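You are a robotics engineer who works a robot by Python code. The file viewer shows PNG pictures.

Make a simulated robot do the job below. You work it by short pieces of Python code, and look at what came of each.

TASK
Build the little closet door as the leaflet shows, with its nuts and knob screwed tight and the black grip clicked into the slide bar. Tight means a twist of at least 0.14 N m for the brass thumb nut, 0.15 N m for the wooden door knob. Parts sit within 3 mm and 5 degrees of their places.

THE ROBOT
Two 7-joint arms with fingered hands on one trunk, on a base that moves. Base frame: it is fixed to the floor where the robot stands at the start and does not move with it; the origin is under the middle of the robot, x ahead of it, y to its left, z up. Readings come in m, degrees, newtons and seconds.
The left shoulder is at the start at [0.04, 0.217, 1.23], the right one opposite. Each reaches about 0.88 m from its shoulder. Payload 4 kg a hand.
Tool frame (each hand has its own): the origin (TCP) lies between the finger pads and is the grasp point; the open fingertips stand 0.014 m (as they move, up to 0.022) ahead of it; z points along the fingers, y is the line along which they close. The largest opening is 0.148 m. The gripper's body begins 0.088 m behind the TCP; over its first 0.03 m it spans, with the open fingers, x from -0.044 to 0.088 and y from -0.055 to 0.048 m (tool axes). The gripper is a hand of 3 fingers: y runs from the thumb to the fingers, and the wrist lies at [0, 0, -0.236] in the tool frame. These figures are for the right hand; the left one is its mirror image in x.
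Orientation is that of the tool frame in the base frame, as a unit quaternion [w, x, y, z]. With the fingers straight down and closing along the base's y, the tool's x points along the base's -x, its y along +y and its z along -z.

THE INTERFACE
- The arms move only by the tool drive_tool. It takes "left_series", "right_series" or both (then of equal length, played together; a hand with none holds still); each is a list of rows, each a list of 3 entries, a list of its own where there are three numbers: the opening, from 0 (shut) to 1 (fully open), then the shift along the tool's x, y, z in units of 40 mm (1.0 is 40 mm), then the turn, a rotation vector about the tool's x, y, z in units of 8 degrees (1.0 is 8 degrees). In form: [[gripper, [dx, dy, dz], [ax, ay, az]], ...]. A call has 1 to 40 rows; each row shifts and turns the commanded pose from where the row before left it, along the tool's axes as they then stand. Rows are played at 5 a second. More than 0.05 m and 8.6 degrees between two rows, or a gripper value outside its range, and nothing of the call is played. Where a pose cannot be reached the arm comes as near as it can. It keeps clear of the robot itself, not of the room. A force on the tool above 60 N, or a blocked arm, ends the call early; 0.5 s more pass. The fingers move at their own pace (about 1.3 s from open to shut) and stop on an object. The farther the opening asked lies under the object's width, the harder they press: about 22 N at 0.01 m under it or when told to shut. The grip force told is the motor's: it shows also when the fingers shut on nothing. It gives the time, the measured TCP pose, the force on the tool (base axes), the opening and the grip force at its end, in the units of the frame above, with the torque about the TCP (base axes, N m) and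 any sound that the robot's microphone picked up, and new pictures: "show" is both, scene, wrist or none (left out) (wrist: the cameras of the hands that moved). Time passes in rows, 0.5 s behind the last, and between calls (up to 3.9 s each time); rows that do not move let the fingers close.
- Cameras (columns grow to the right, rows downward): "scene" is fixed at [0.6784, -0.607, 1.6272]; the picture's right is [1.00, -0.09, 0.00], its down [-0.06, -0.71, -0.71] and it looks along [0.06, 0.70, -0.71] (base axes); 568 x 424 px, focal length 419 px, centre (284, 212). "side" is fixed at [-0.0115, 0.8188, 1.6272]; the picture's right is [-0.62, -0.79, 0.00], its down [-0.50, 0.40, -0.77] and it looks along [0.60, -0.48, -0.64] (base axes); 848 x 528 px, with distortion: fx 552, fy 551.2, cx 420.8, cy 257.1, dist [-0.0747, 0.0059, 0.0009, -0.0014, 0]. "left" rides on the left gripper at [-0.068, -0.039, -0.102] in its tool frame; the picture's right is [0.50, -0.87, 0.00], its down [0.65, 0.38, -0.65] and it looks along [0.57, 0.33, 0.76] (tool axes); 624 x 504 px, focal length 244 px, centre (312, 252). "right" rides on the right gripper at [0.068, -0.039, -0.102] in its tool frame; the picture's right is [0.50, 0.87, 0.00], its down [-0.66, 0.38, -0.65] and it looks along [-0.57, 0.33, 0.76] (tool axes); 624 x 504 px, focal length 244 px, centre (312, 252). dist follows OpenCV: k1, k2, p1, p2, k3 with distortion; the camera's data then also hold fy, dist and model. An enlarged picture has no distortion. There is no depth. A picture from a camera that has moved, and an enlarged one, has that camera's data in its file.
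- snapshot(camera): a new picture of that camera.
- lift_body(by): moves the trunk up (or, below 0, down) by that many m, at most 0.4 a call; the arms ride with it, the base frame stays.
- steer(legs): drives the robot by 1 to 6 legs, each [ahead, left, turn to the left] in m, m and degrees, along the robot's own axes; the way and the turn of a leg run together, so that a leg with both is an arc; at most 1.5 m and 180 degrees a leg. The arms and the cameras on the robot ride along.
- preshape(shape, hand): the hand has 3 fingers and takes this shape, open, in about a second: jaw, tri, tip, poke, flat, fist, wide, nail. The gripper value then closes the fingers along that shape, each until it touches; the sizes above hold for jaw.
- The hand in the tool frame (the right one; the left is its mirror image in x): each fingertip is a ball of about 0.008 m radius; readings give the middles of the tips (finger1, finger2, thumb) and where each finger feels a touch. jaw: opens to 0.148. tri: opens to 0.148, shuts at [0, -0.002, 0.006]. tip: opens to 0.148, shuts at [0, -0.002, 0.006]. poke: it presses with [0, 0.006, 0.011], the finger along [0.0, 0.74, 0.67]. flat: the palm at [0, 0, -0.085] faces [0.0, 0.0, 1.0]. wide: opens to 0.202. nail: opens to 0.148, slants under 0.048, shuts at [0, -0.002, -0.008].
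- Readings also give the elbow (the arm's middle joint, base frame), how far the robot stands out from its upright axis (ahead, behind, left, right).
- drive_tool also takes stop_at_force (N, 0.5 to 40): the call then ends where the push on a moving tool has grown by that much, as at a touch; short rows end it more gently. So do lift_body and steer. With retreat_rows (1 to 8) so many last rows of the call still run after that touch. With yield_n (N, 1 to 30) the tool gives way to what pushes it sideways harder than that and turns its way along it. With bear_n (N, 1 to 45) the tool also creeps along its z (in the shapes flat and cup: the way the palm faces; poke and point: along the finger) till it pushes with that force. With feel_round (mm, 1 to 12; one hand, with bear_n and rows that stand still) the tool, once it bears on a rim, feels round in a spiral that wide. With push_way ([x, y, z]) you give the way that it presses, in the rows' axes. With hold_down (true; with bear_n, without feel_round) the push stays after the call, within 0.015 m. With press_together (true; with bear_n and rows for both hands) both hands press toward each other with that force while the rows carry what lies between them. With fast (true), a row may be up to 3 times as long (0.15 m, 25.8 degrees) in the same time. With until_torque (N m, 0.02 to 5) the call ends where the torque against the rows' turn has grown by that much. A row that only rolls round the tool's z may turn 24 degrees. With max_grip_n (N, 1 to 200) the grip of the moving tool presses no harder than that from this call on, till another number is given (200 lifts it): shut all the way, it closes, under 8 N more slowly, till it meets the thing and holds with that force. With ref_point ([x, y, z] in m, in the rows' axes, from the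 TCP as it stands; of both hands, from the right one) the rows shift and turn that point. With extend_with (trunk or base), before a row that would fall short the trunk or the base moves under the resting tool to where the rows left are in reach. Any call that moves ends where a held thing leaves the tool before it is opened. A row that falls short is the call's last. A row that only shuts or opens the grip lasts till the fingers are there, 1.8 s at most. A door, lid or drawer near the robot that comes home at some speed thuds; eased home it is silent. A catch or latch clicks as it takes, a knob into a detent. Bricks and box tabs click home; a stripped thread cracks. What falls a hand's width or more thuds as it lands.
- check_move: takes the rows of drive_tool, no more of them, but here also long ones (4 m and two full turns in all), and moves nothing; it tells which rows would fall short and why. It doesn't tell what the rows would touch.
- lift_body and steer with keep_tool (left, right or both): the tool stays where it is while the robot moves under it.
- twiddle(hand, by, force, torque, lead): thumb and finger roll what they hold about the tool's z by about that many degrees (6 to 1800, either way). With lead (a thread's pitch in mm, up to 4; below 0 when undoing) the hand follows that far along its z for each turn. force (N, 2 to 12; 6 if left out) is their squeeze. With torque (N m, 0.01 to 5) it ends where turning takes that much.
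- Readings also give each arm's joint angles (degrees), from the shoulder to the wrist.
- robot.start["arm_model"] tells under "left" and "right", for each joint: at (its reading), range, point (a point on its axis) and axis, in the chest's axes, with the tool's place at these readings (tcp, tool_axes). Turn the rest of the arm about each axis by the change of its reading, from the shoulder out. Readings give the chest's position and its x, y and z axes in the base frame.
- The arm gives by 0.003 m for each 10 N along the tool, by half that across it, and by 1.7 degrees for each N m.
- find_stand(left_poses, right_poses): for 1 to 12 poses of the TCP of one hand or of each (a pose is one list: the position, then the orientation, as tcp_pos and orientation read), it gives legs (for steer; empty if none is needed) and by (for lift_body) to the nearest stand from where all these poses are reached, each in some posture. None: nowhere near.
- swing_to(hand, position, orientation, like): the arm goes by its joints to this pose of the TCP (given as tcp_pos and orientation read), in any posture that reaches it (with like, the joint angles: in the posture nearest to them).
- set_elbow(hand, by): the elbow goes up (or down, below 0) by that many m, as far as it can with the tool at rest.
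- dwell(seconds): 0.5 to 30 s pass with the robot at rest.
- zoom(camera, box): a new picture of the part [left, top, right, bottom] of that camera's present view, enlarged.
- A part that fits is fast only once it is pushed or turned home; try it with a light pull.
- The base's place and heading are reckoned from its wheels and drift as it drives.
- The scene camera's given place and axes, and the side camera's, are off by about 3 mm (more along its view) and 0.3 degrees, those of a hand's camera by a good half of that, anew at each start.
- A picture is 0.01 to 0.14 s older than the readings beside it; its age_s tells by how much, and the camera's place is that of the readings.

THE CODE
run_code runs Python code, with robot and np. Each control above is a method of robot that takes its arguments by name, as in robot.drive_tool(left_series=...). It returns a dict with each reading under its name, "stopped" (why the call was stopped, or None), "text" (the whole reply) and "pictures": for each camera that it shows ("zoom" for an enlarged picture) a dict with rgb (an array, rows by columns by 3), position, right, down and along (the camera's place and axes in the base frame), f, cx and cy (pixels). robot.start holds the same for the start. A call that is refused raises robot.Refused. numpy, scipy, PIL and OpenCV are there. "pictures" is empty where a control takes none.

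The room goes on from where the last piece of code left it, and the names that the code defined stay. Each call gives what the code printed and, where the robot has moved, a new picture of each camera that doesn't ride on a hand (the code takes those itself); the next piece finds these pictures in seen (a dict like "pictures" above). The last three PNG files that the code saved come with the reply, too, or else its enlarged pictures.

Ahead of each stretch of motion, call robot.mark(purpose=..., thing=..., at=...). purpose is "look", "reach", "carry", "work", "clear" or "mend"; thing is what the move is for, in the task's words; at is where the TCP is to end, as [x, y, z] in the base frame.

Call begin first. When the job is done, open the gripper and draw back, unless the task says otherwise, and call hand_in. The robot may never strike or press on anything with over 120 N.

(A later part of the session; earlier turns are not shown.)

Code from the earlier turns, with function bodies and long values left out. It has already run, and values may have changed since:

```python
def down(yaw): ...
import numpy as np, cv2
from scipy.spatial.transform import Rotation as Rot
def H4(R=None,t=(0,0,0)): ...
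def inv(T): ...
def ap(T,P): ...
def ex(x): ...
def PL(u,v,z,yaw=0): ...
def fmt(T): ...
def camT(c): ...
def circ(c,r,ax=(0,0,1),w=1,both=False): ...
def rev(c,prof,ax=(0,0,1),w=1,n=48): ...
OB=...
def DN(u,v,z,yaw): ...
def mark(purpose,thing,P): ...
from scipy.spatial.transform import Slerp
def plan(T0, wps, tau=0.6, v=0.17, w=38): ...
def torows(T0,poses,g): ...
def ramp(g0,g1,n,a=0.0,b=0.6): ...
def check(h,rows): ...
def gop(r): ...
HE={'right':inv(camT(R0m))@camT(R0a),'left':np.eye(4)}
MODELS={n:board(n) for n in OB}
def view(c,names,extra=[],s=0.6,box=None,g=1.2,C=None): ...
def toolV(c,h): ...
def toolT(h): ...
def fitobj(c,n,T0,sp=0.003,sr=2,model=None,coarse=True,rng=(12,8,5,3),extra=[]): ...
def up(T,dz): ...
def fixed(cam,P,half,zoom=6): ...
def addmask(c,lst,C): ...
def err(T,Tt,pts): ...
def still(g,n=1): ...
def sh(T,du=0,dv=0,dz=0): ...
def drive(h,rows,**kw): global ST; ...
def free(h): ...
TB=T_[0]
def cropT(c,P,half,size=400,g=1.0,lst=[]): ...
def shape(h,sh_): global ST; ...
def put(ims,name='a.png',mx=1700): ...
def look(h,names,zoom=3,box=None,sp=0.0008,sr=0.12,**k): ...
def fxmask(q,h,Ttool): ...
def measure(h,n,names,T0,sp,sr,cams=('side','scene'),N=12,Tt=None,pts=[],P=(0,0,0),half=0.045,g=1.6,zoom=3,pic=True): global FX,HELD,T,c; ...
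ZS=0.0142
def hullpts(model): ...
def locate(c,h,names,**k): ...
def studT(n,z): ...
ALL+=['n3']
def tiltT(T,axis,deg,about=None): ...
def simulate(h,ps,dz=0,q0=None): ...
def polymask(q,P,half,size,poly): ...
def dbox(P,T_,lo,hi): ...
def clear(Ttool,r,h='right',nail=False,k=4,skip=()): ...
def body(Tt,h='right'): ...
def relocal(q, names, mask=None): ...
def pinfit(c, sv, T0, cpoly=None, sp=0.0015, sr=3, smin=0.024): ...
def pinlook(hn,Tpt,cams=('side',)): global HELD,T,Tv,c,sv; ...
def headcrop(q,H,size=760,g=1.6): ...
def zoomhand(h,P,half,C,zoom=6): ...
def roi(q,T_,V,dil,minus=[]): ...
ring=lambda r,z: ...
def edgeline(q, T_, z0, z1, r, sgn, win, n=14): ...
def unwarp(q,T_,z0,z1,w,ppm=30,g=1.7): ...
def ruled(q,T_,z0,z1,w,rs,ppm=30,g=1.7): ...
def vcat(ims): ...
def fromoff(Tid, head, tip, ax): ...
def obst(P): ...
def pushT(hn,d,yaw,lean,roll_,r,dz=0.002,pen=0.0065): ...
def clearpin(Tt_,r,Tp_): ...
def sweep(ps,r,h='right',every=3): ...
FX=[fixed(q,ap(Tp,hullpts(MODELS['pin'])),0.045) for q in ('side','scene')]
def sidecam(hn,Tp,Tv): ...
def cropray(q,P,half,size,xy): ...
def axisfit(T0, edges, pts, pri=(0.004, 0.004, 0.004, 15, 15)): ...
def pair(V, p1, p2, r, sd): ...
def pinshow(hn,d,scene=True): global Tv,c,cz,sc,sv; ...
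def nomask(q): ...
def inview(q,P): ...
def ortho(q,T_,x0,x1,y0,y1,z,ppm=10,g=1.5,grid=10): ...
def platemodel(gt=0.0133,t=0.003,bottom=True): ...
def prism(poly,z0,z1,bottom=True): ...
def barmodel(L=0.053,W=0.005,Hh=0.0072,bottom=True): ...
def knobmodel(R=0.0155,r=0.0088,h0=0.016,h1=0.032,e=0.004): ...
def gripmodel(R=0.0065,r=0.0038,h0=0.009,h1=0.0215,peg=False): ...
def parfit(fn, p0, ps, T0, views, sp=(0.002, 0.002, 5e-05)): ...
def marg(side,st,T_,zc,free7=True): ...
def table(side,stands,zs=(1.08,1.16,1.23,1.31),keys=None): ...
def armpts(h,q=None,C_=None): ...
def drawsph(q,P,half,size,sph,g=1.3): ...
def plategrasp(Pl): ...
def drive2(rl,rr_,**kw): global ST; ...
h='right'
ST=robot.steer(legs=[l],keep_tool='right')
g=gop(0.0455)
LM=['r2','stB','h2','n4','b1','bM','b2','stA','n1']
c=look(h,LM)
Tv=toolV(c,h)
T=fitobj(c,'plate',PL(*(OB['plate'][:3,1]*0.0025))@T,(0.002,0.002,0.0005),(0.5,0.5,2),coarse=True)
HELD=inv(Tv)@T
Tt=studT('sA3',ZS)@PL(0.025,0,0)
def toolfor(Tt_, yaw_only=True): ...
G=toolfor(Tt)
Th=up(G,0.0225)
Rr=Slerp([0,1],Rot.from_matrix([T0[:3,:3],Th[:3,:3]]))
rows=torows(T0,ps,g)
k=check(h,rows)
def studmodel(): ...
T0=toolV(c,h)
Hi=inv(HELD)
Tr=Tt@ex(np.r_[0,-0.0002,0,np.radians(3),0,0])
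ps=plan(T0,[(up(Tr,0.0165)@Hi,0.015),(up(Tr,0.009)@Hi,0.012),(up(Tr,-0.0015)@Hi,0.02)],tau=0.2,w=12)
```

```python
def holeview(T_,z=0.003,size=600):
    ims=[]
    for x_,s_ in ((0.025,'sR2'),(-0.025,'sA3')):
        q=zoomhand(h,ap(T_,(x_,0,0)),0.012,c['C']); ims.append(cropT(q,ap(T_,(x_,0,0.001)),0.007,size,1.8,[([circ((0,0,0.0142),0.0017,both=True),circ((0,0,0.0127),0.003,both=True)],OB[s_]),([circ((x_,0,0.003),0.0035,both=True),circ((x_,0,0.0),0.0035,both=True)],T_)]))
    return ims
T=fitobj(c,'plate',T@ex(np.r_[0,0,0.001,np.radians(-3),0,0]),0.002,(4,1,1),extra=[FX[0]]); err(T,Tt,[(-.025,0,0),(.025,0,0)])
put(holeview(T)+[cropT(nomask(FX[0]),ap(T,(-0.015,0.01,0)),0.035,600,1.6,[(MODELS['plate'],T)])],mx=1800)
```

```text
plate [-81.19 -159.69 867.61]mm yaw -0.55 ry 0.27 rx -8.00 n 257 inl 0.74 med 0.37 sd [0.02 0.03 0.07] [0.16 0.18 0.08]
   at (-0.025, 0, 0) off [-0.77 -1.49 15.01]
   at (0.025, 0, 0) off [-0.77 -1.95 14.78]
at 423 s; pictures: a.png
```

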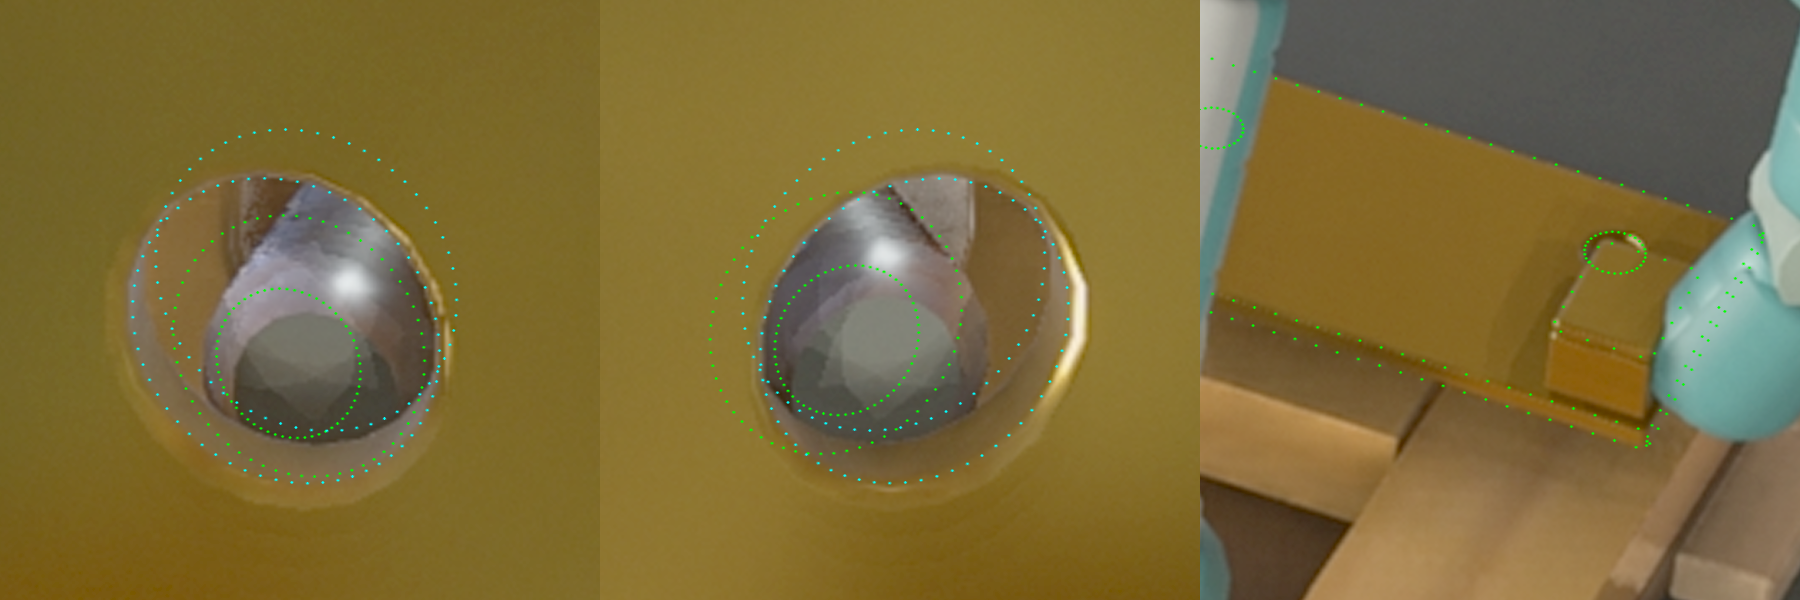

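```python
free(h); T0=toolV(c,h); HELD=inv(T0)@T; Hi=inv(HELD)
Tn=PL(0,0.0026,0.0005)@T@ex(np.r_[0,0,0,np.radians(5.5),0,np.radians(0.35)])
mark('mend','brass bolt plate',(Tn@Hi)[:3,3]); drive(h,torows(T0,plan(T0,[(Tn@Hi,0.01)],tau=0.2,w=12),g)); print(ST[h+'_fingertips'])
c=look(h,[]); c['C']=TB@camT(c)@HE[h]; cm=addmask(c,[(MODELS['plate'],Tn)],c['C']); locate(cm,h,ALL,sp=0.0008,sr=0.12,coarse=False); c['C']=cm['C']
sP=fxmask(fixed('side',Tn[:3,3],0.07),h,toolV(c,h))
T=fitobj(c,'plate',Tn,0.002,(4,1,1),extra=[sP]); err(T,Tt,[(-.025,0,0),(.025,0,0)])
put(holeview(T)+[cropT(nomask(sP),ap(T,(-0.015,0.01,0)),0.035,600,1.6,[(MODELS['plate'],T)])],mx=1800)
```

```text
r t=424  | TCP [ -79.  -118.4  883.3] yaw 150.3 z [0. 0.] | F [-0.1 -0.1 -0.9] M [0.06 0.01 0.01] | gap 0.0766 gf 4.5 | q [87, 12, -79, 108, -134, 126, 58]
    right_touch: [[0.041, 0.023, 0.0055], -, [0.003, -0.0434, 0.0039]]
[[0.042, 0.025, 0.0064], [-0.0343, 0.02, 0.0049], [-0.0003, -0.0474, 0.0065]]
locate: cam shift [ 0.17  0.02 -1.32] rot [-0.18 -0.23  0.03] n 579 inl 0.65 med 0.55 sd [0.11 0.12 0.08] [0.025 0.029 0.023]
plate [-79.96 -156.48 867.82]mm yaw 0.44 ry 0.04 rx -2.93 n 243 inl 0.79 med 0.49 sd [0.02 0.04 0.08] [0.18 0.21 0.09]
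   at (-0.025, 0, 0) off [ 0.46  1.29 15.12]
   at (0.025, 0, 0) off [ 0.46  1.7  15.09]
at 424 s; pictures: scene, side, a.png
```

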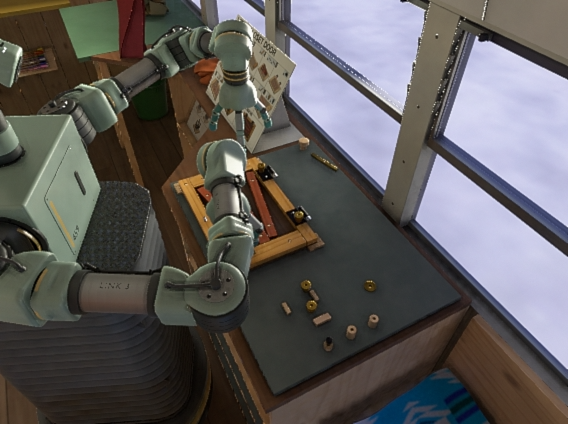

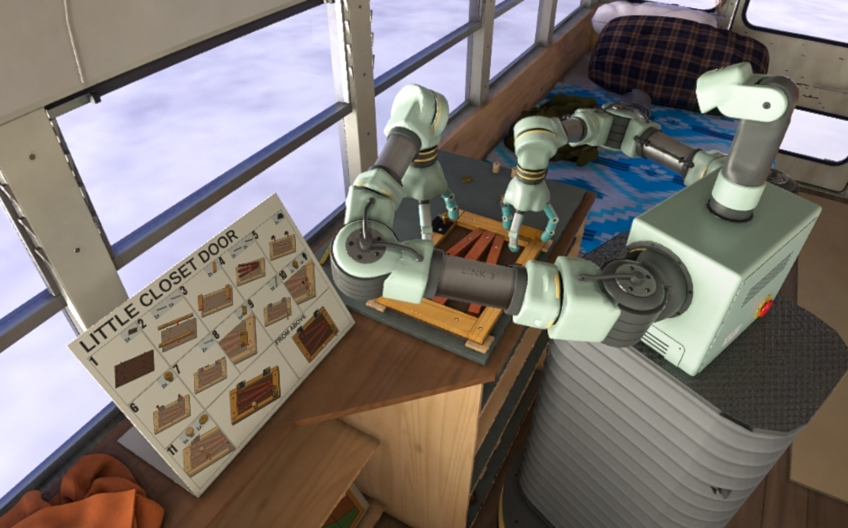

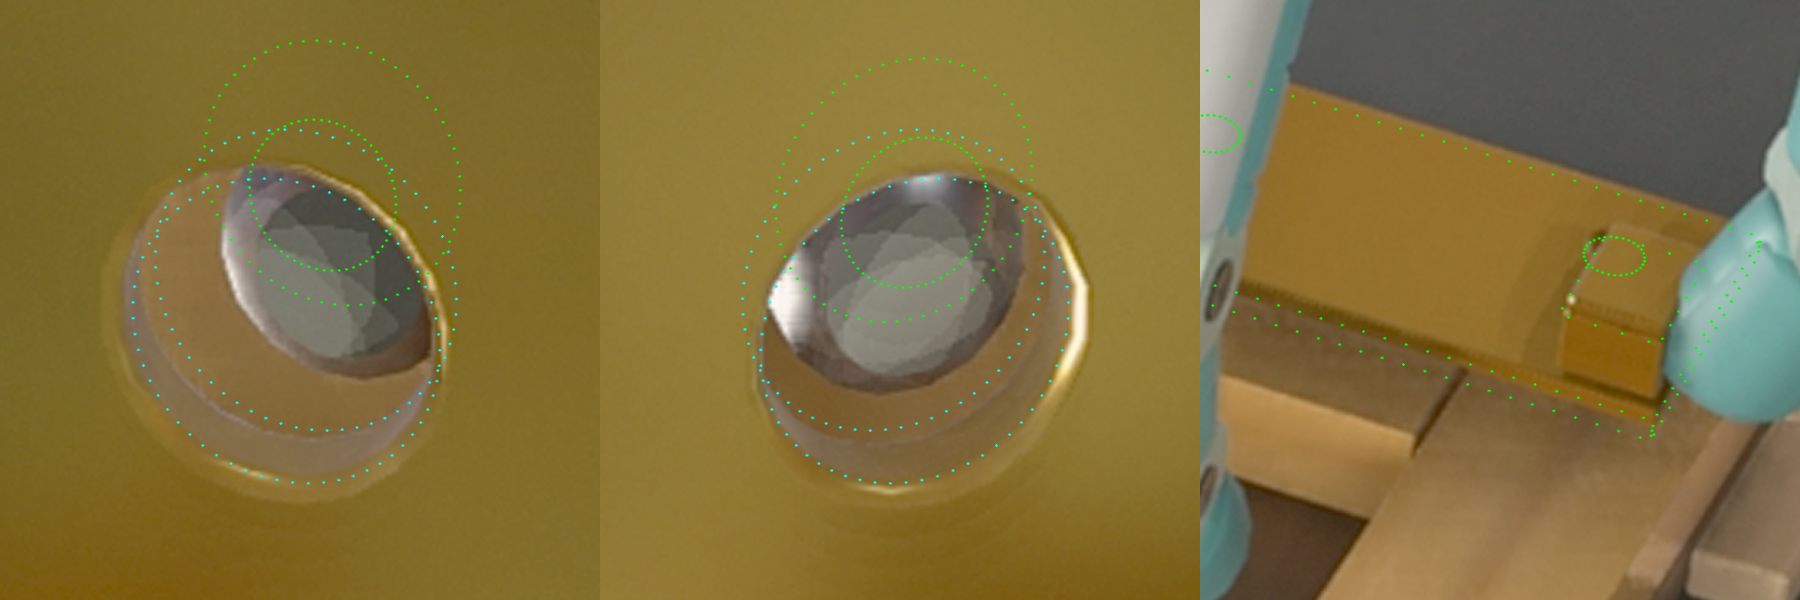

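```python
free(h); T0=toolV(c,h); HELD=inv(T0)@T; S0=sh(T0,-0.00065,0.0004,0)
ps=[up(S0,-0.0003)]+plan(up(S0,-0.0003),[(up(S0,-0.006),0.008),(up(S0,-0.0175),0.018)],tau=0.2)
mark('carry','brass bolt plate',ps[-1][:3,3]); drive(h,torows(T0,ps,g),stop_at_force=3.5); print(ST[h+'_fingertips'])
def platelook(Tn,sr=(4,1,1)):
    global c,T,sP
    c=look(h,[]); c['C']=TB@camT(c)@HE[h]; cm=addmask(c,[(MODELS['plate'],Tn)],c['C']); locate(cm,h,ALL,sp=0.0008,sr=0.12,coarse=False); c['C']=cm['C']
    sP=fxmask(fixed('side',Tn[:3,3],0.07),h,toolV(c,h))
    T=fitobj(c,'plate',Tn,0.002,sr,extra=[sP]); err(T,Tt,[(-.025,0,0),(.025,0,0)])
    put([cropT(nomask(q),ap(T,(0,0.01,0)),0.055,700,1.6,[(MODELS['plate'],T)]) for q in (c,sP)])
platelook(toolT(h)@HELD)
```

```text
r t=427 stopped in row 9 (right hand): the force on the tool changed by as muc | TCP [ -79.  -117.6  867.7] yaw 150.3 z [-0.  0.] | F [ 0.6 -1.1 -0.9] M [ 0.03 -0.02  0.03] | gap 0.0765 gf 4.9 | q [86, 12, -80, 109, -135, 125, 58]
    right_touch: [[0.0409, 0.0226, 0.0052], -, [0.0032, -0.0439, 0.0039]]
[[0.042, 0.025, 0.0064], [-0.0343, 0.02, 0.0049], [-0.0003, -0.0474, 0.0065]]
locate: cam shift [ 1.35  0.29 -2.11] rot [ 0.05 -0.29  0.15] n 443 inl 0.76 med 0.46 sd [0.09 0.12 0.07] [0.033 0.028 0.023]
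plate [-80.81 -156.37 854.27]mm yaw 0.46 ry 1.03 rx -2.36 n 231 inl 0.62 med 0.6 sd [0.03 0.04 0.08] [0.2  0.2  0.08]
   at (-0.025, 0, 0) off [-0.38  1.39  2.01]
   at (0.025, 0, 0) off [-0.39  1.81  1.11]
at 427 s; pictures: scene, side, a.png
```

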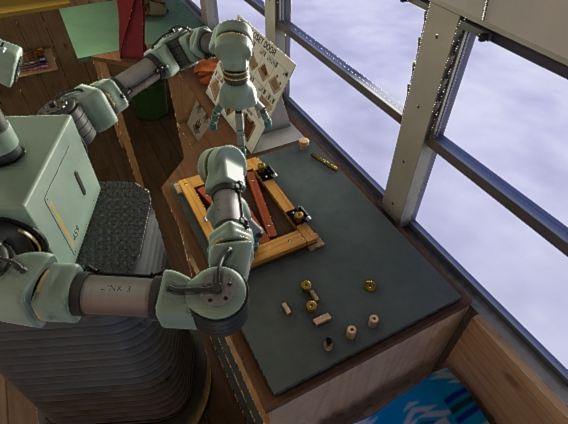

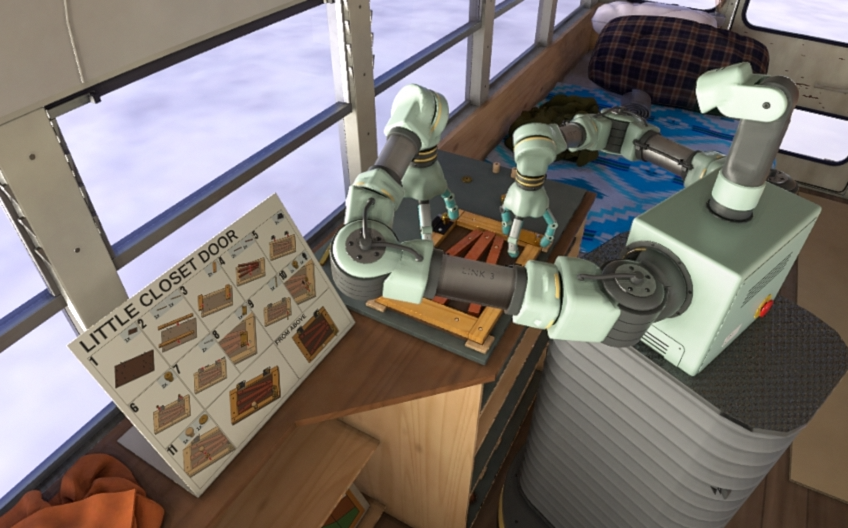

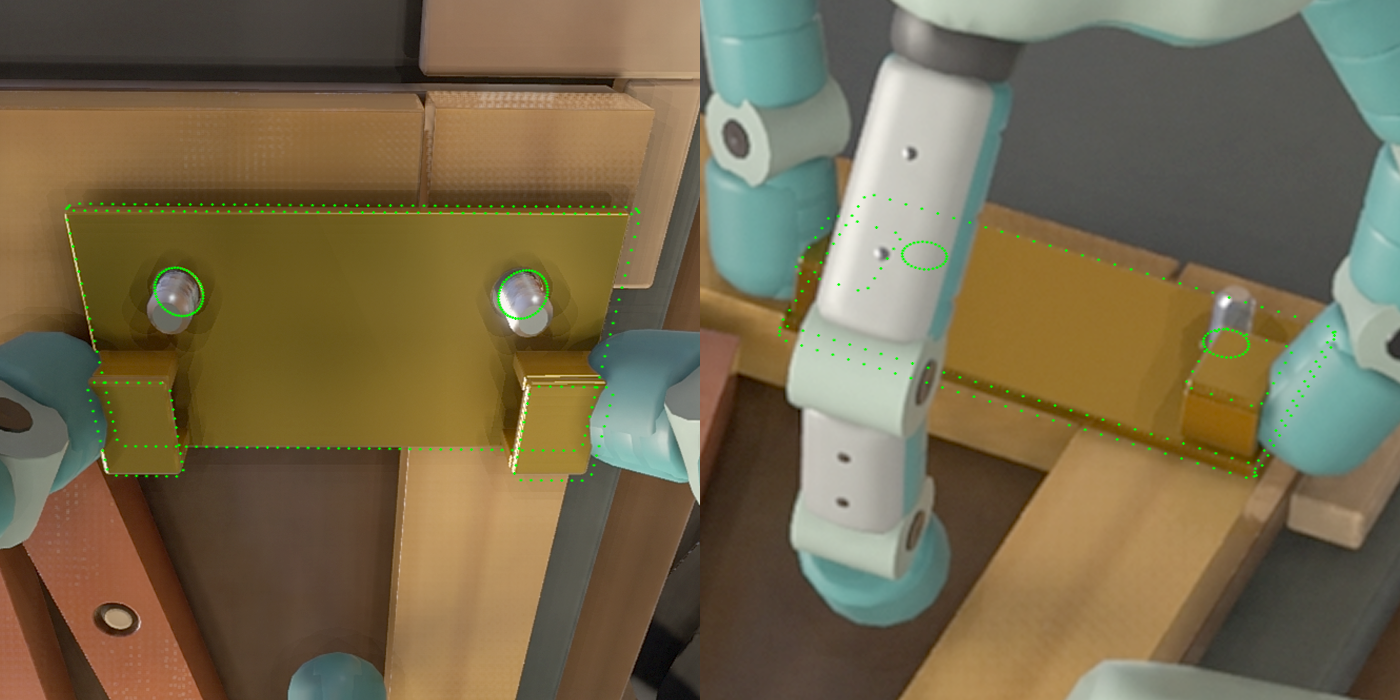

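```python
VERB=False
mark('clear','brass bolt plate',toolT(h)[:3,3]); g=gop(0.057)
drive(h,[[g,[0,0,0],[0,0,0]],[g,[0,0,-0.002/0.04],[0,0,0]]],max_grip_n=200)
platelook(Tt@PL(0,0.0005,0),sr=(1,0.5,1)); OB['plate']=T
mark('reach','slide bar',OB['bar'][:3,3]); shape('left','nail')
def bargrasp(Bp,z=0.0,tilt=-3):
    yaw=np.degrees(np.arctan2(Bp[1,0],Bp[0,0]))-90; G=DN(0,0,0,yaw); G[:3,3]=Bp[:3,3]+G[:3,1]*0.0043+[0,0,z]; return tiltT(G,-Bp[:3,0],tilt)
Gb=bargrasp(OB['bar'],0.0005); print(fmt(Gb),Gb[:3,2],'yaw',np.degrees(np.arctan2(Gb[1,1],Gb[0,1])))
NZ=0.8537+0.0025
Gn=DN(OB['n1'][0,3],OB['n1'][1,3],NZ,175)
T0=toolV(c,'right'); Rr=Slerp([0,1],Rot.from_matrix([T0[:3,:3],Gn[:3,:3]]))
psR=plan(T0,[(up(T0,0.035),0.07),H4(Rr(0.6).as_matrix(),(-0.01,-0.24,0.92)),(up(Gn,0.036),0.12)],v=0.15); rowsR=torows(T0,psR,ramp(g,gop(0.026),len(psR),0.35,0.8))
TL0=toolT('left'); psL=plan(TL0,[up(sh(Gb,-0.03),0.085),(up(Gb,0.032),0.06)],v=0.14); rowsL=torows(TL0,psL,ramp(1.0,gop(0.026),len(psL),0,0.5))
simulate('left',psL); sweep(psL,0.04,'left'); print(len(rowsL),len(rowsR),[clear(p,0.008+r_[0]*0.074,k=1,skip=('panel',))[0] for p,r_ in zip(psR,rowsR)][::2])
```

```text
r t=428  | TCP [ -80.2 -117.6  869. ] yaw 150.3 z [-0.  0.] | F [-0.   0.7 -0.9] M [-0.01  0.03 -0.04] | gap 0.0981 gf 0.2 | q [86, 12, -80, 109, -135, 125, 58]
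locate: cam shift [-1.01  0.03 -2.55] rot [ 0.15 -0.5   0.18] n 453 inl 0.68 med 0.49 sd [0.1  0.13 0.08] [0.034 0.03  0.024]
plate [-80.51 -155.16 852.48]mm yaw 0.24 ry -0.04 rx -0.82 n 246 inl 0.62 med 0.61 sd [0.03 0.04 0.09] [0.19 0.2  0.07]
   at (-0.025, 0, 0) off [-0.09  2.7  -0.25]
   at (0.025, 0, 0) off [-0.09  2.92 -0.22]
l t=429  | TCP [  52.2  109.8 1002.3] yaw -172.1 z [-0. -0.] | F [ 1.3  0.4 -0.4] M [-0.02  0.02 -0.01] | gap 0.1478 gf 0.2 | q [101, 51, -74, 109, -131, 143, 36]
[[-0.0704, 0.0413, 0.0062], [0.0704, 0.0408, 0.0066], [0.0, -0.0825, 0.0055]]
[297.46 85.95 830.50]mm yaw -74.45 ry 0.00 rx -177.00 [ 0.0504  0.014  -0.9986] yaw -164.45
3 [ 116   48 -105   96 -111  113   42] err 0.000 elbow [-0.01  0.35  1.19] wrist [0.11 0.1  1.21] tcp [0.11 0.1  0.98]
7 [ 108   39 -108   70 -111  107   31] err 0.000 elbow [0.01 0.29 1.17] wrist [0.2  0.09 1.17] tcp [0.21 0.09 0.94]
11 [ 100   29 -107   43 -111  105   19] err 0.000 elbow [0.02 0.22 1.13] wrist [0.27 0.08 1.13] tcp [0.28 0.09 0.9 ]
15 [  95   24 -105   30 -111  103   12] err 0.000 elbow [0.03 0.19 1.1 ] wrist [0.28 0.08 1.1 ] tcp [0.3  0.09 0.86]
16 [  95   23 -105   29 -111  103   11] err 0.000 elbow [0.03 0.19 1.1 ] wrist [0.29 0.08 1.1 ] tcp [0.3  0.09 0.86]
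0 zmin 0.987 umax 0.129 [('n3', 108.7)] [0.055 0.109 1.   ]
3 zmin 0.963 umax 0.186 [('n3', 87.1)] [0.113 0.103 0.977]
6 zmin 0.933 umax 0.259 [('n3', 70.6)] [0.188 0.095 0.947]
9 zmin 0.903 umax 0.327 [('mat', 72.9)] [0.257 0.087 0.918]
12 zmin 0.873 umax 0.353 [('mat', 42.8)] [0.283 0.086 0.888]
15 zmin 0.849 umax 0.366 [('mat', 19.4)] [0.297 0.086 0.864]
16 zmin 0.848 umax 0.367 [('mat', 17.8)] [0.297 0.086 0.862]
17 13 [('r2', 3.8), ('studs', 18.9), ('studs', 27.1), ('studs', 34.6), ('r2', 54.6), ('mat', 55.3), ('mat', 48.5)]
at 429 s; pictures: scene, side, a.png
```

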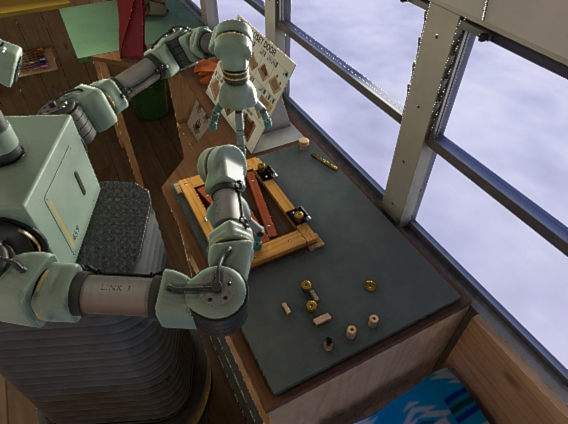

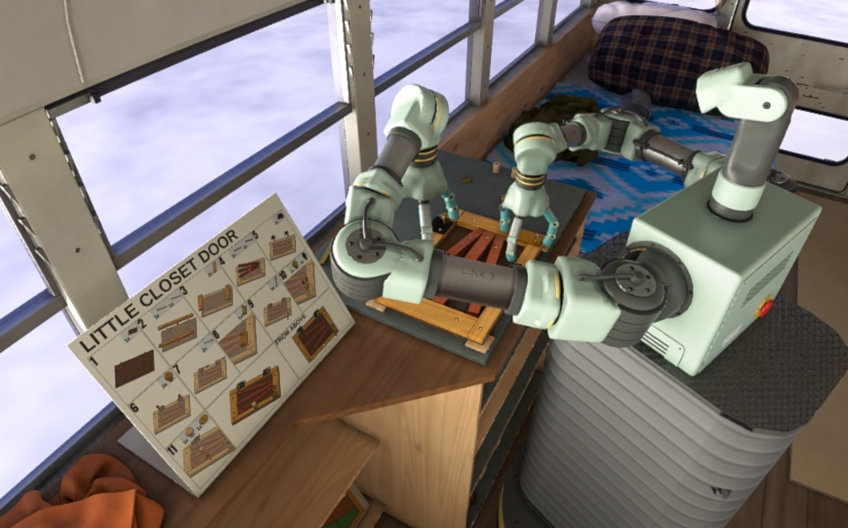

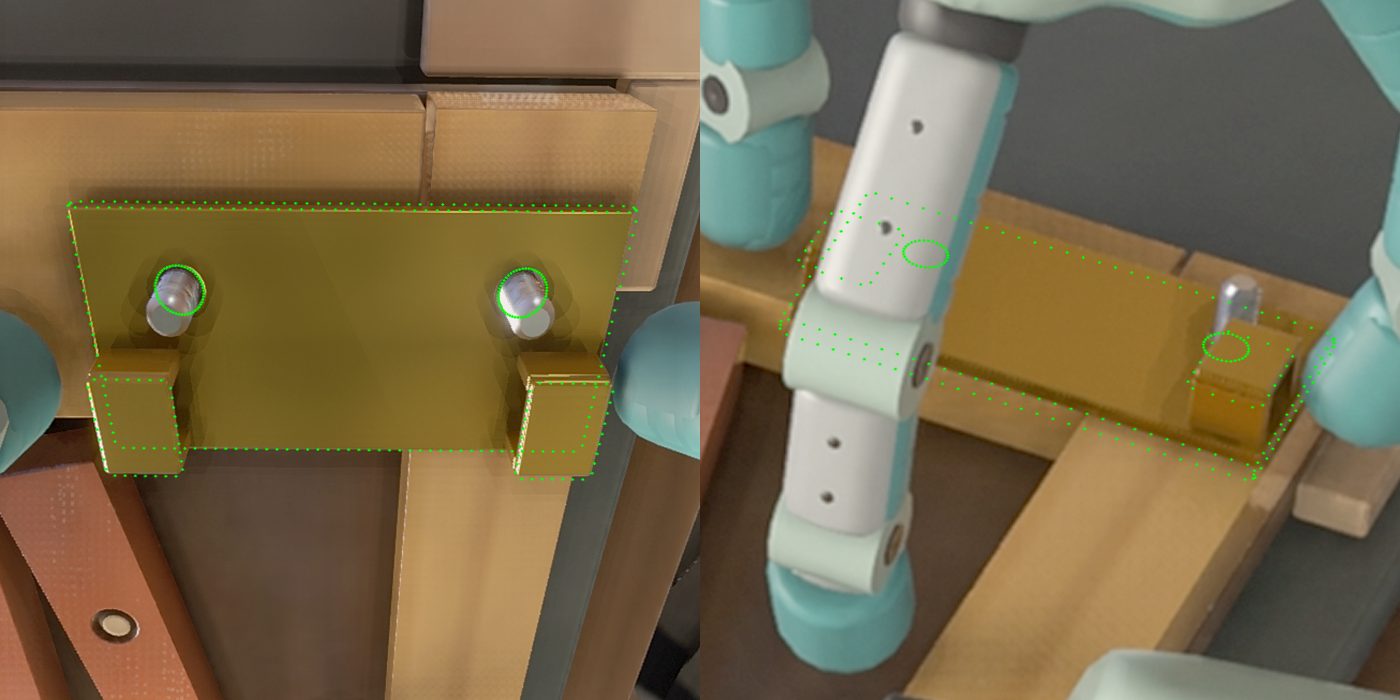

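```python
T0=toolT('right'); psR=plan(T0,[(up(T0,0.035),0.07),H4(Rr(0.6).as_matrix(),(-0.01,-0.24,0.92)),(up(Gn,0.036),0.12)],v=0.15); rowsR=torows(T0,psR,ramp(g,gop(0.026),len(psR),0.35,0.8))
PVp=c
mark('reach','slide bar',Gb[:3,3]); drive2(rowsL,rowsR); print(ST['left_fingertips'])
sP=fixed('side',Tt[:3,3]+[0,0.04,0],0.12); scP=fixed('scene',Tt[:3,3],0.08)
MODELS['plate']=platemodel(bottom=False)
m=addmask(dict(sP),[(MODELS['plate'],Tt)],sP['C']); sP['C']=relocal(m,['stA','r2','b2','bM','b1'])['C']
Tpl=fitobj(sP,'plate',Tt,(0.001,0.001,0.0003),(0.5,0.3,1),coarse=False); err(Tpl,Tt,[(-.025,0,0),(.025,0,0)])
cr=look('right',ALL+['n1','n2']); cl=look('left',['bar','knob','h1','h2','n3','n4','stB','r2','r1','b1'],sp=0.002,sr=0.3); print('left tool rel',fmt(inv(Gb)@toolV(cl,'left')))
put([cropT(sP,ap(Tt,(0,0.01,0)),0.06,600,1.6,[(MODELS['plate'],Tpl)]),view(nomask(cr),ALL+['n1','n2'],s=0.4)],'a.png')
put([view(nomask(cl),['bar','knob']+ALL,s=0.7)],'b.png')
```

```text
l t=434  | TCP [296.7  86.6 860.8] yaw -164.7 z [0.04 0.02] | F [0.4 0.9 0.1] M [-0.04  0.02  0.03] | gap 0.0353 gf 0.1 | q [90, 26, -82, 34, -136, 113, 10]
r t=434  | TCP [  24.4 -289.8  892. ] yaw 174.7 z [0. 0.] | F [0.2 0.6 1.2] M [ 0.01 -0.01  0.01] | gap 0.0359 gf 0.1 | q [95, 22, -89, 78, -124, 114, 1]
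[[-0.0231, 0.0129, -0.0075], [0.0231, 0.0132, -0.0082], [0.0004, -0.0266, -0.0081]]
relocal mrad [ 0.38 -0.12 -0.05] 218 0.89 0.26
plate [-80.31 -157.83 852.68]mm yaw 0.16 ry 0.05 rx 0.08 n 83 inl 0.69 med 0.53 sd [0.14 0.38 0.28] [0.29 0.22 0.32]
   at (-0.025, 0, 0) off [ 0.11  0.06 -0.01]
   at (0.025, 0, 0) off [ 0.11  0.22 -0.06]
locate: cam shift [ 0.99  0.12 -1.44] rot [-0.12 -0.08  0.07] n 643 inl 0.79 med 0.5 sd [0.13 0.13 0.09] [0.033 0.038 0.029]
locate: cam shift [ 1.33  3.72 -0.73] rot [-0.49  0.29 -0.24] n 321 inl 0.59 med 0.83 sd [0.09 0.22 0.1 ] [0.08  0.036 0.025]
left tool rel [-1.02 -1.46 -31.70]mm yaw 0.62 ry 0.19 rx -0.55
at 434 s; pictures: scene, side, a.png, b.png
```

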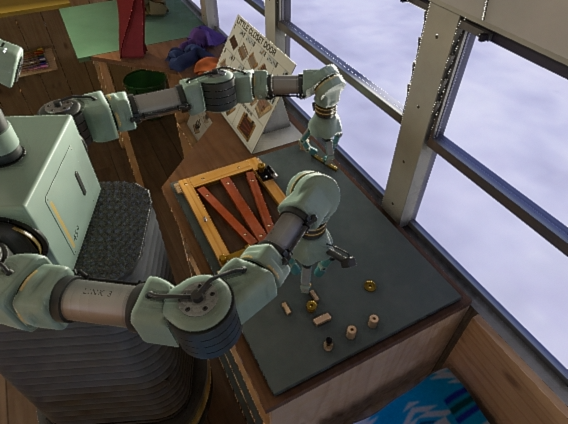

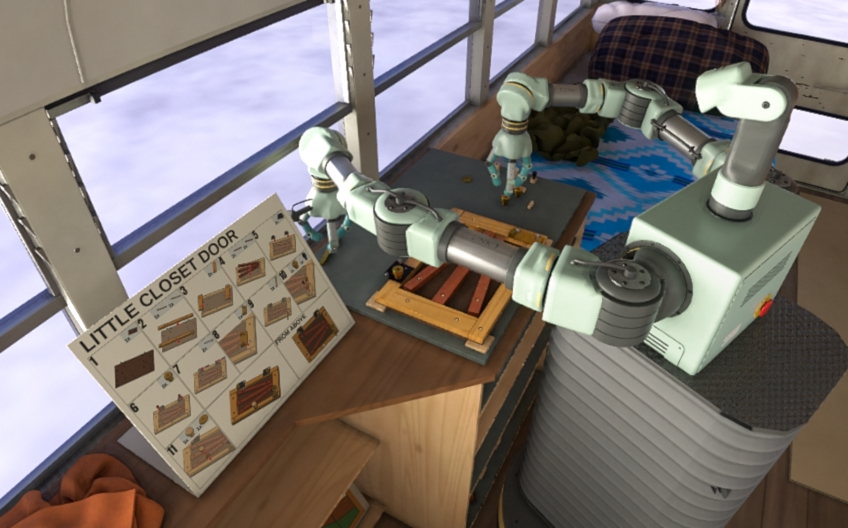

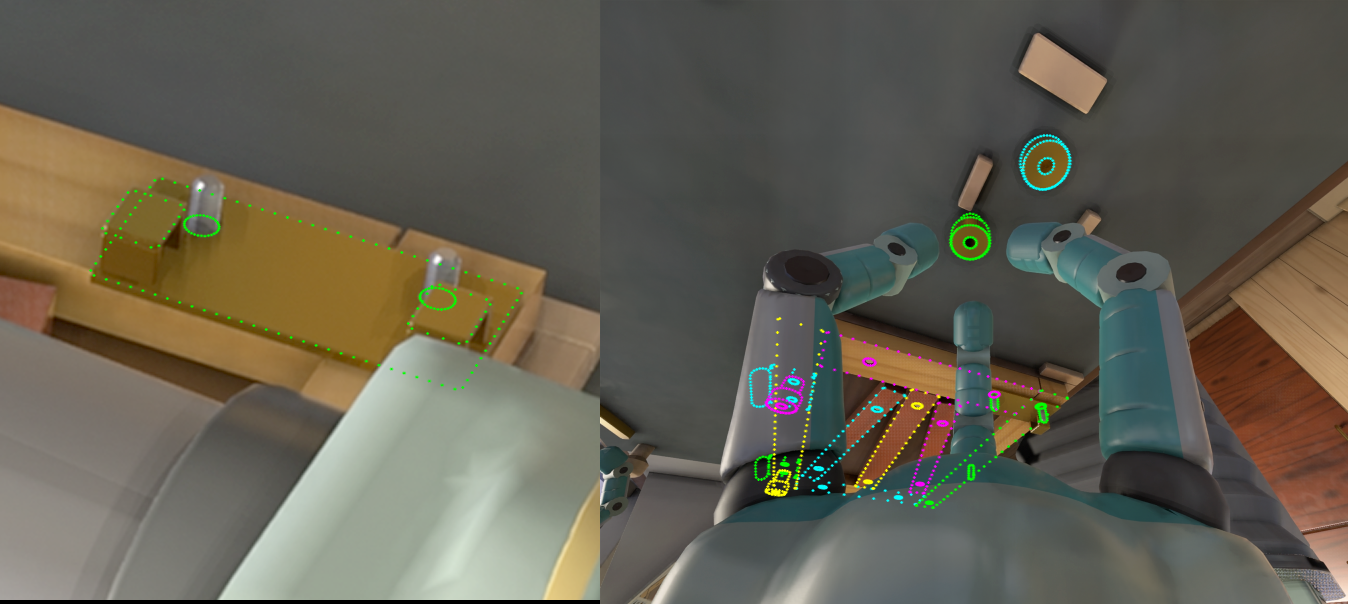

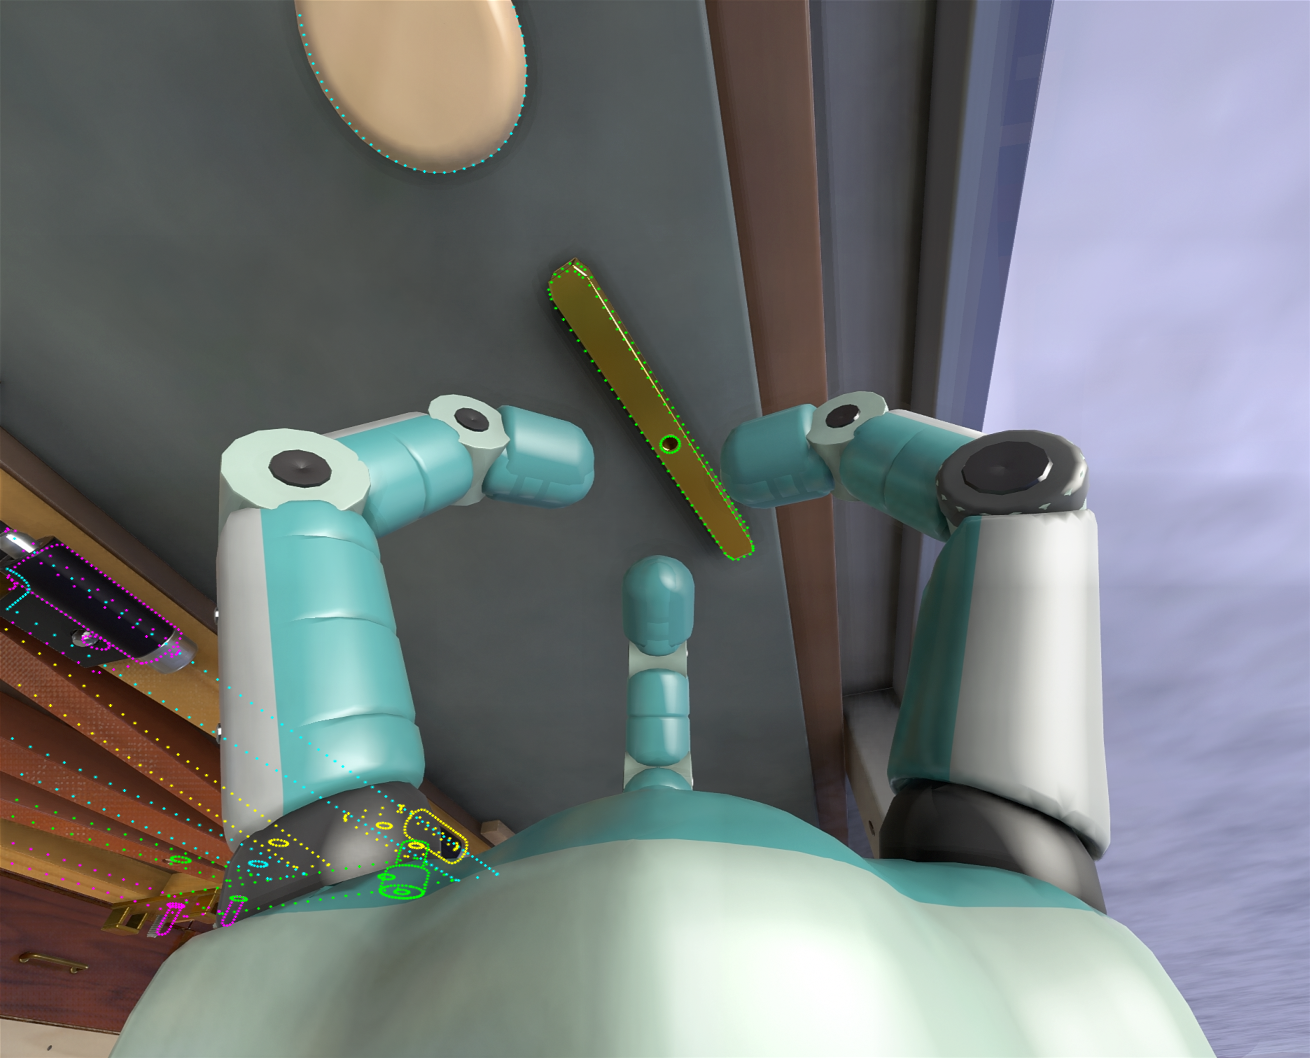

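```python
OB['plate']=PL(Tpl[0,3],Tpl[1,3],0.8527,0.1); VERB=True
h='left'; free(h); Tk=toolT(h)
cl['C']=TB@camT(cl)@HE[h]; Bk=fitobj(cl,'bar',OB['bar'],(0.004,0.004,0.002),(0.3,0.3,1.5)); print('bar as the readings place it',fmt(Bk))
Gk=bargrasp(PL(Bk[0,3],Bk[1,3],0.83,np.degrees(np.arctan2(Bk[1,0],Bk[0,0]))),0.0005); print('move',np.round((Gk[:3,3]-Tk[:3,3])*1000,1))
g=gop(0.025); ps=plan(Tk,[(up(Gk,0.016),0.025),(up(Gk,-0.004),0.016)],tau=0.2)
mark('reach','slide bar',Gk[:3,3]); drive(h,torows(Tk,ps,g),stop_at_force=2.2); print(ST[h+'_fingertips'])
cl=look(h,[]); cl['C']=TB@camT(cl)@HE[h]; Bk=fitobj(cl,'bar',Bk,(0.004,0.004,0.003),(0.3,0.3,1.5)); print('bar in tool',fmt(inv(toolT(h))@Bk))
sB=fixed('side',OB['bar'][:3,3],0.07); scB=fixed('scene',OB['bar'][:3,3],0.07)
put([cropT(nomask(cl),Bk[:3,3],0.05,560,1.6,[(MODELS['bar'],Bk)])]+[cropT(q,OB['bar'][:3,3],0.06,560,1.4,[(MODELS['bar'],OB['bar'])]) for q in (sB,scB)])
```

```text
bar [300.99 84.79 829.03]mm yaw -74.61 ry -0.06 rx 0.22 n 159 inl 0.76 med 0.2 sd [0.11 0.07 0.22] [0.28 0.2  0.06]
bar as the readings place it [300.99 84.79 829.03]mm yaw -74.61 ry -0.06 rx 0.22
move [  0.3  -0.3 -31.7]
l t=437 stopped in row 11 (left hand): the force on the tool changed by as muc | TCP [296.7  85.  831.3] yaw -164.2 z [0.05 0.01] | F [0.1 0.6 1. ] M [ 0.03  0.01 -0.01] | gap 0.0339 gf 0.2 | q [87, 26, -81, 36, -135, 109, 13]
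    left_touch: [[-0.0156, 0.0136, 0.0003], [0.0156, 0.0157, 0.0002], -]
[[-0.0205, 0.0126, -0.0081], [0.0223, 0.0127, -0.0081], [0.0005, -0.0245, -0.008]]
bar [301.00 85.72 829.59]mm yaw -74.57 ry 0.11 rx 0.39 n 185 inl 0.72 med 0.32 sd [0.09 0.06 0.16] [0.27 0.17 0.06]
bar in tool [0.04 -4.88 2.42]mm yaw 0.33 ry -0.18 rx 177.40
at 437 s; pictures: scene, side, a.png
```

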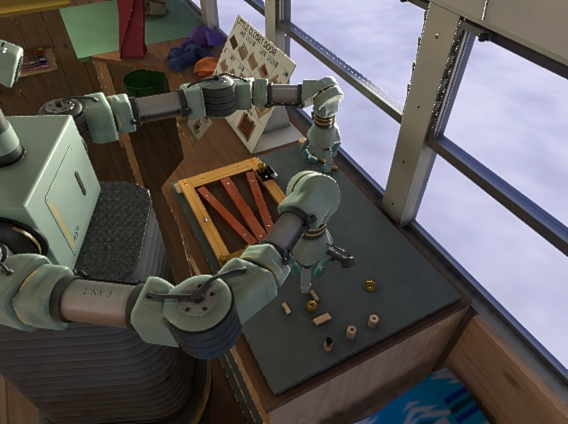

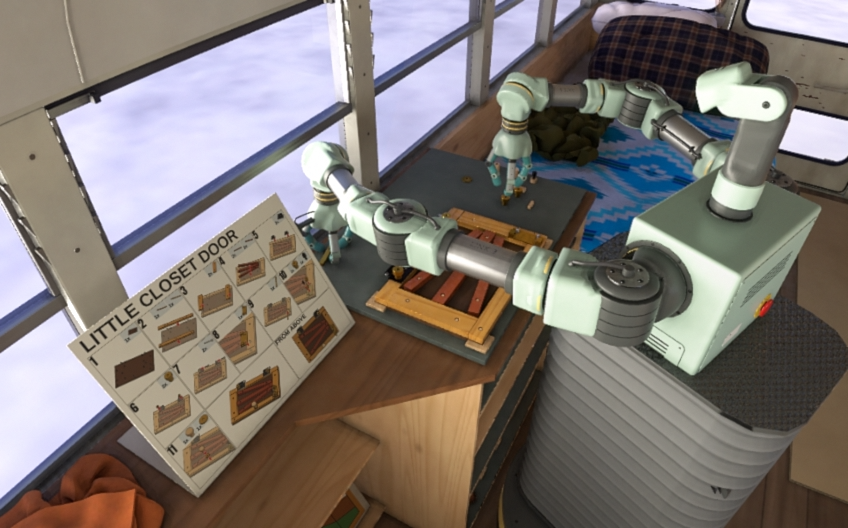

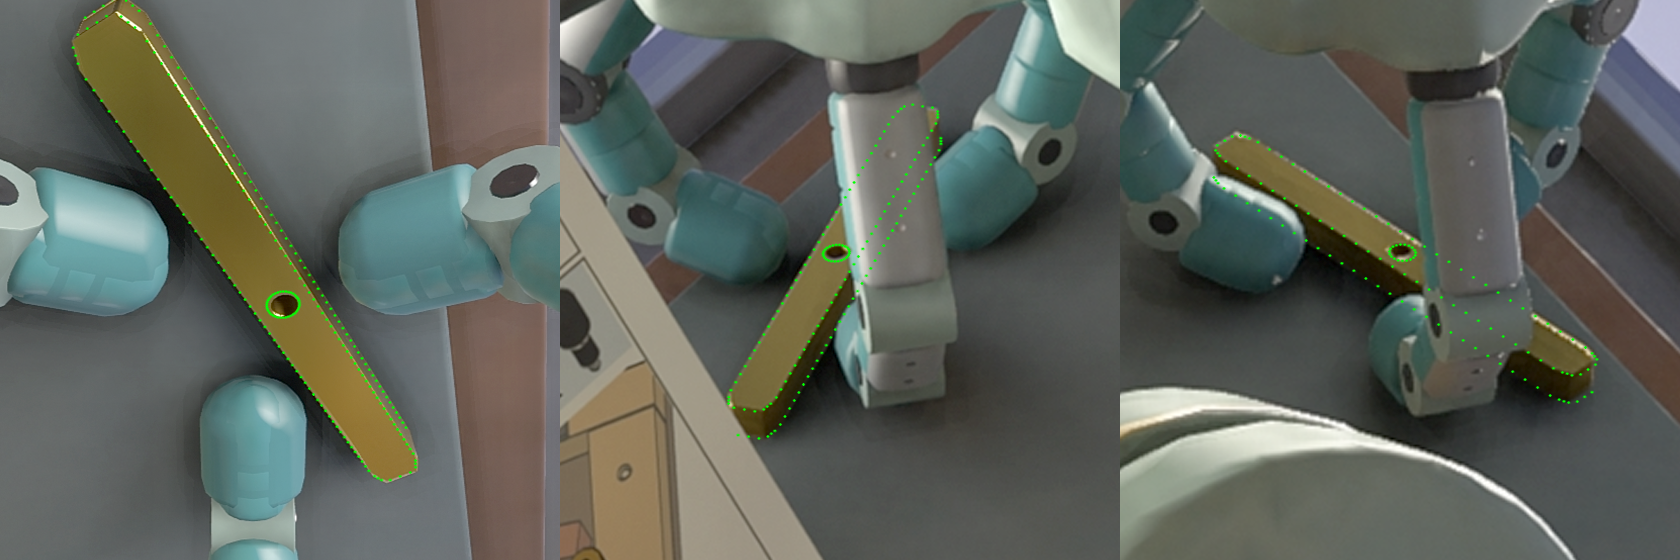

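```python
mark('reach','slide bar',Gk[:3,3]); drive(h,still(0.0,3),max_grip_n=7,bear_n=2.5); print(ST[h+'_fingertips'])
cl=look(h,[]); cl['C']=TB@camT(cl)@HE[h]; Bk=fitobj(cl,'bar',Bk,(0.003,0.003,0.002),(6,1,2)); print('bar in tool',fmt(inv(toolT(h))@Bk))
sB=fixed('side',OB['bar'][:3,3],0.07); scB=fixed('scene',OB['bar'][:3,3],0.07)
put([cropT(nomask(cl),Bk[:3,3],0.05,560,1.6,[(MODELS['bar'],Bk)])]+[cropT(q,OB['bar'][:3,3],0.06,560,1.4,[(MODELS['bar'],OB['bar'])]) for q in (sB,scB)])
```

```text
l t=440  | TCP [296.   84.3 829.7] yaw -164.2 z [0.05 0.01] | F [-1.4 -0.2  3. ] M [ 0.    0.   -0.05] | gap 0.0096 gf 6.5 | q [87, 26, -81, 35, -135, 109, 13]
    left_touch: [[-0.0039, -0.0001, -0.0047], [0.0043, -0.0011, -0.0048], [0.0004, -0.0101, -0.0085]]
[[-0.0063, 0.0053, -0.0098], [0.0061, 0.0047, -0.0089], [-0.0002, -0.017, -0.0079]]
bar [299.88 83.01 828.27]mm yaw -72.35 ry -0.60 rx -11.32 n 137 inl 0.64 med 0.5 sd [0.18 0.08 0.25] [0.51 0.32 0.08]
bar in tool [1.59 -2.95 3.47]mm yaw -1.98 ry 0.40 rx 165.56
at 440 s; pictures: scene, side, a.png
```

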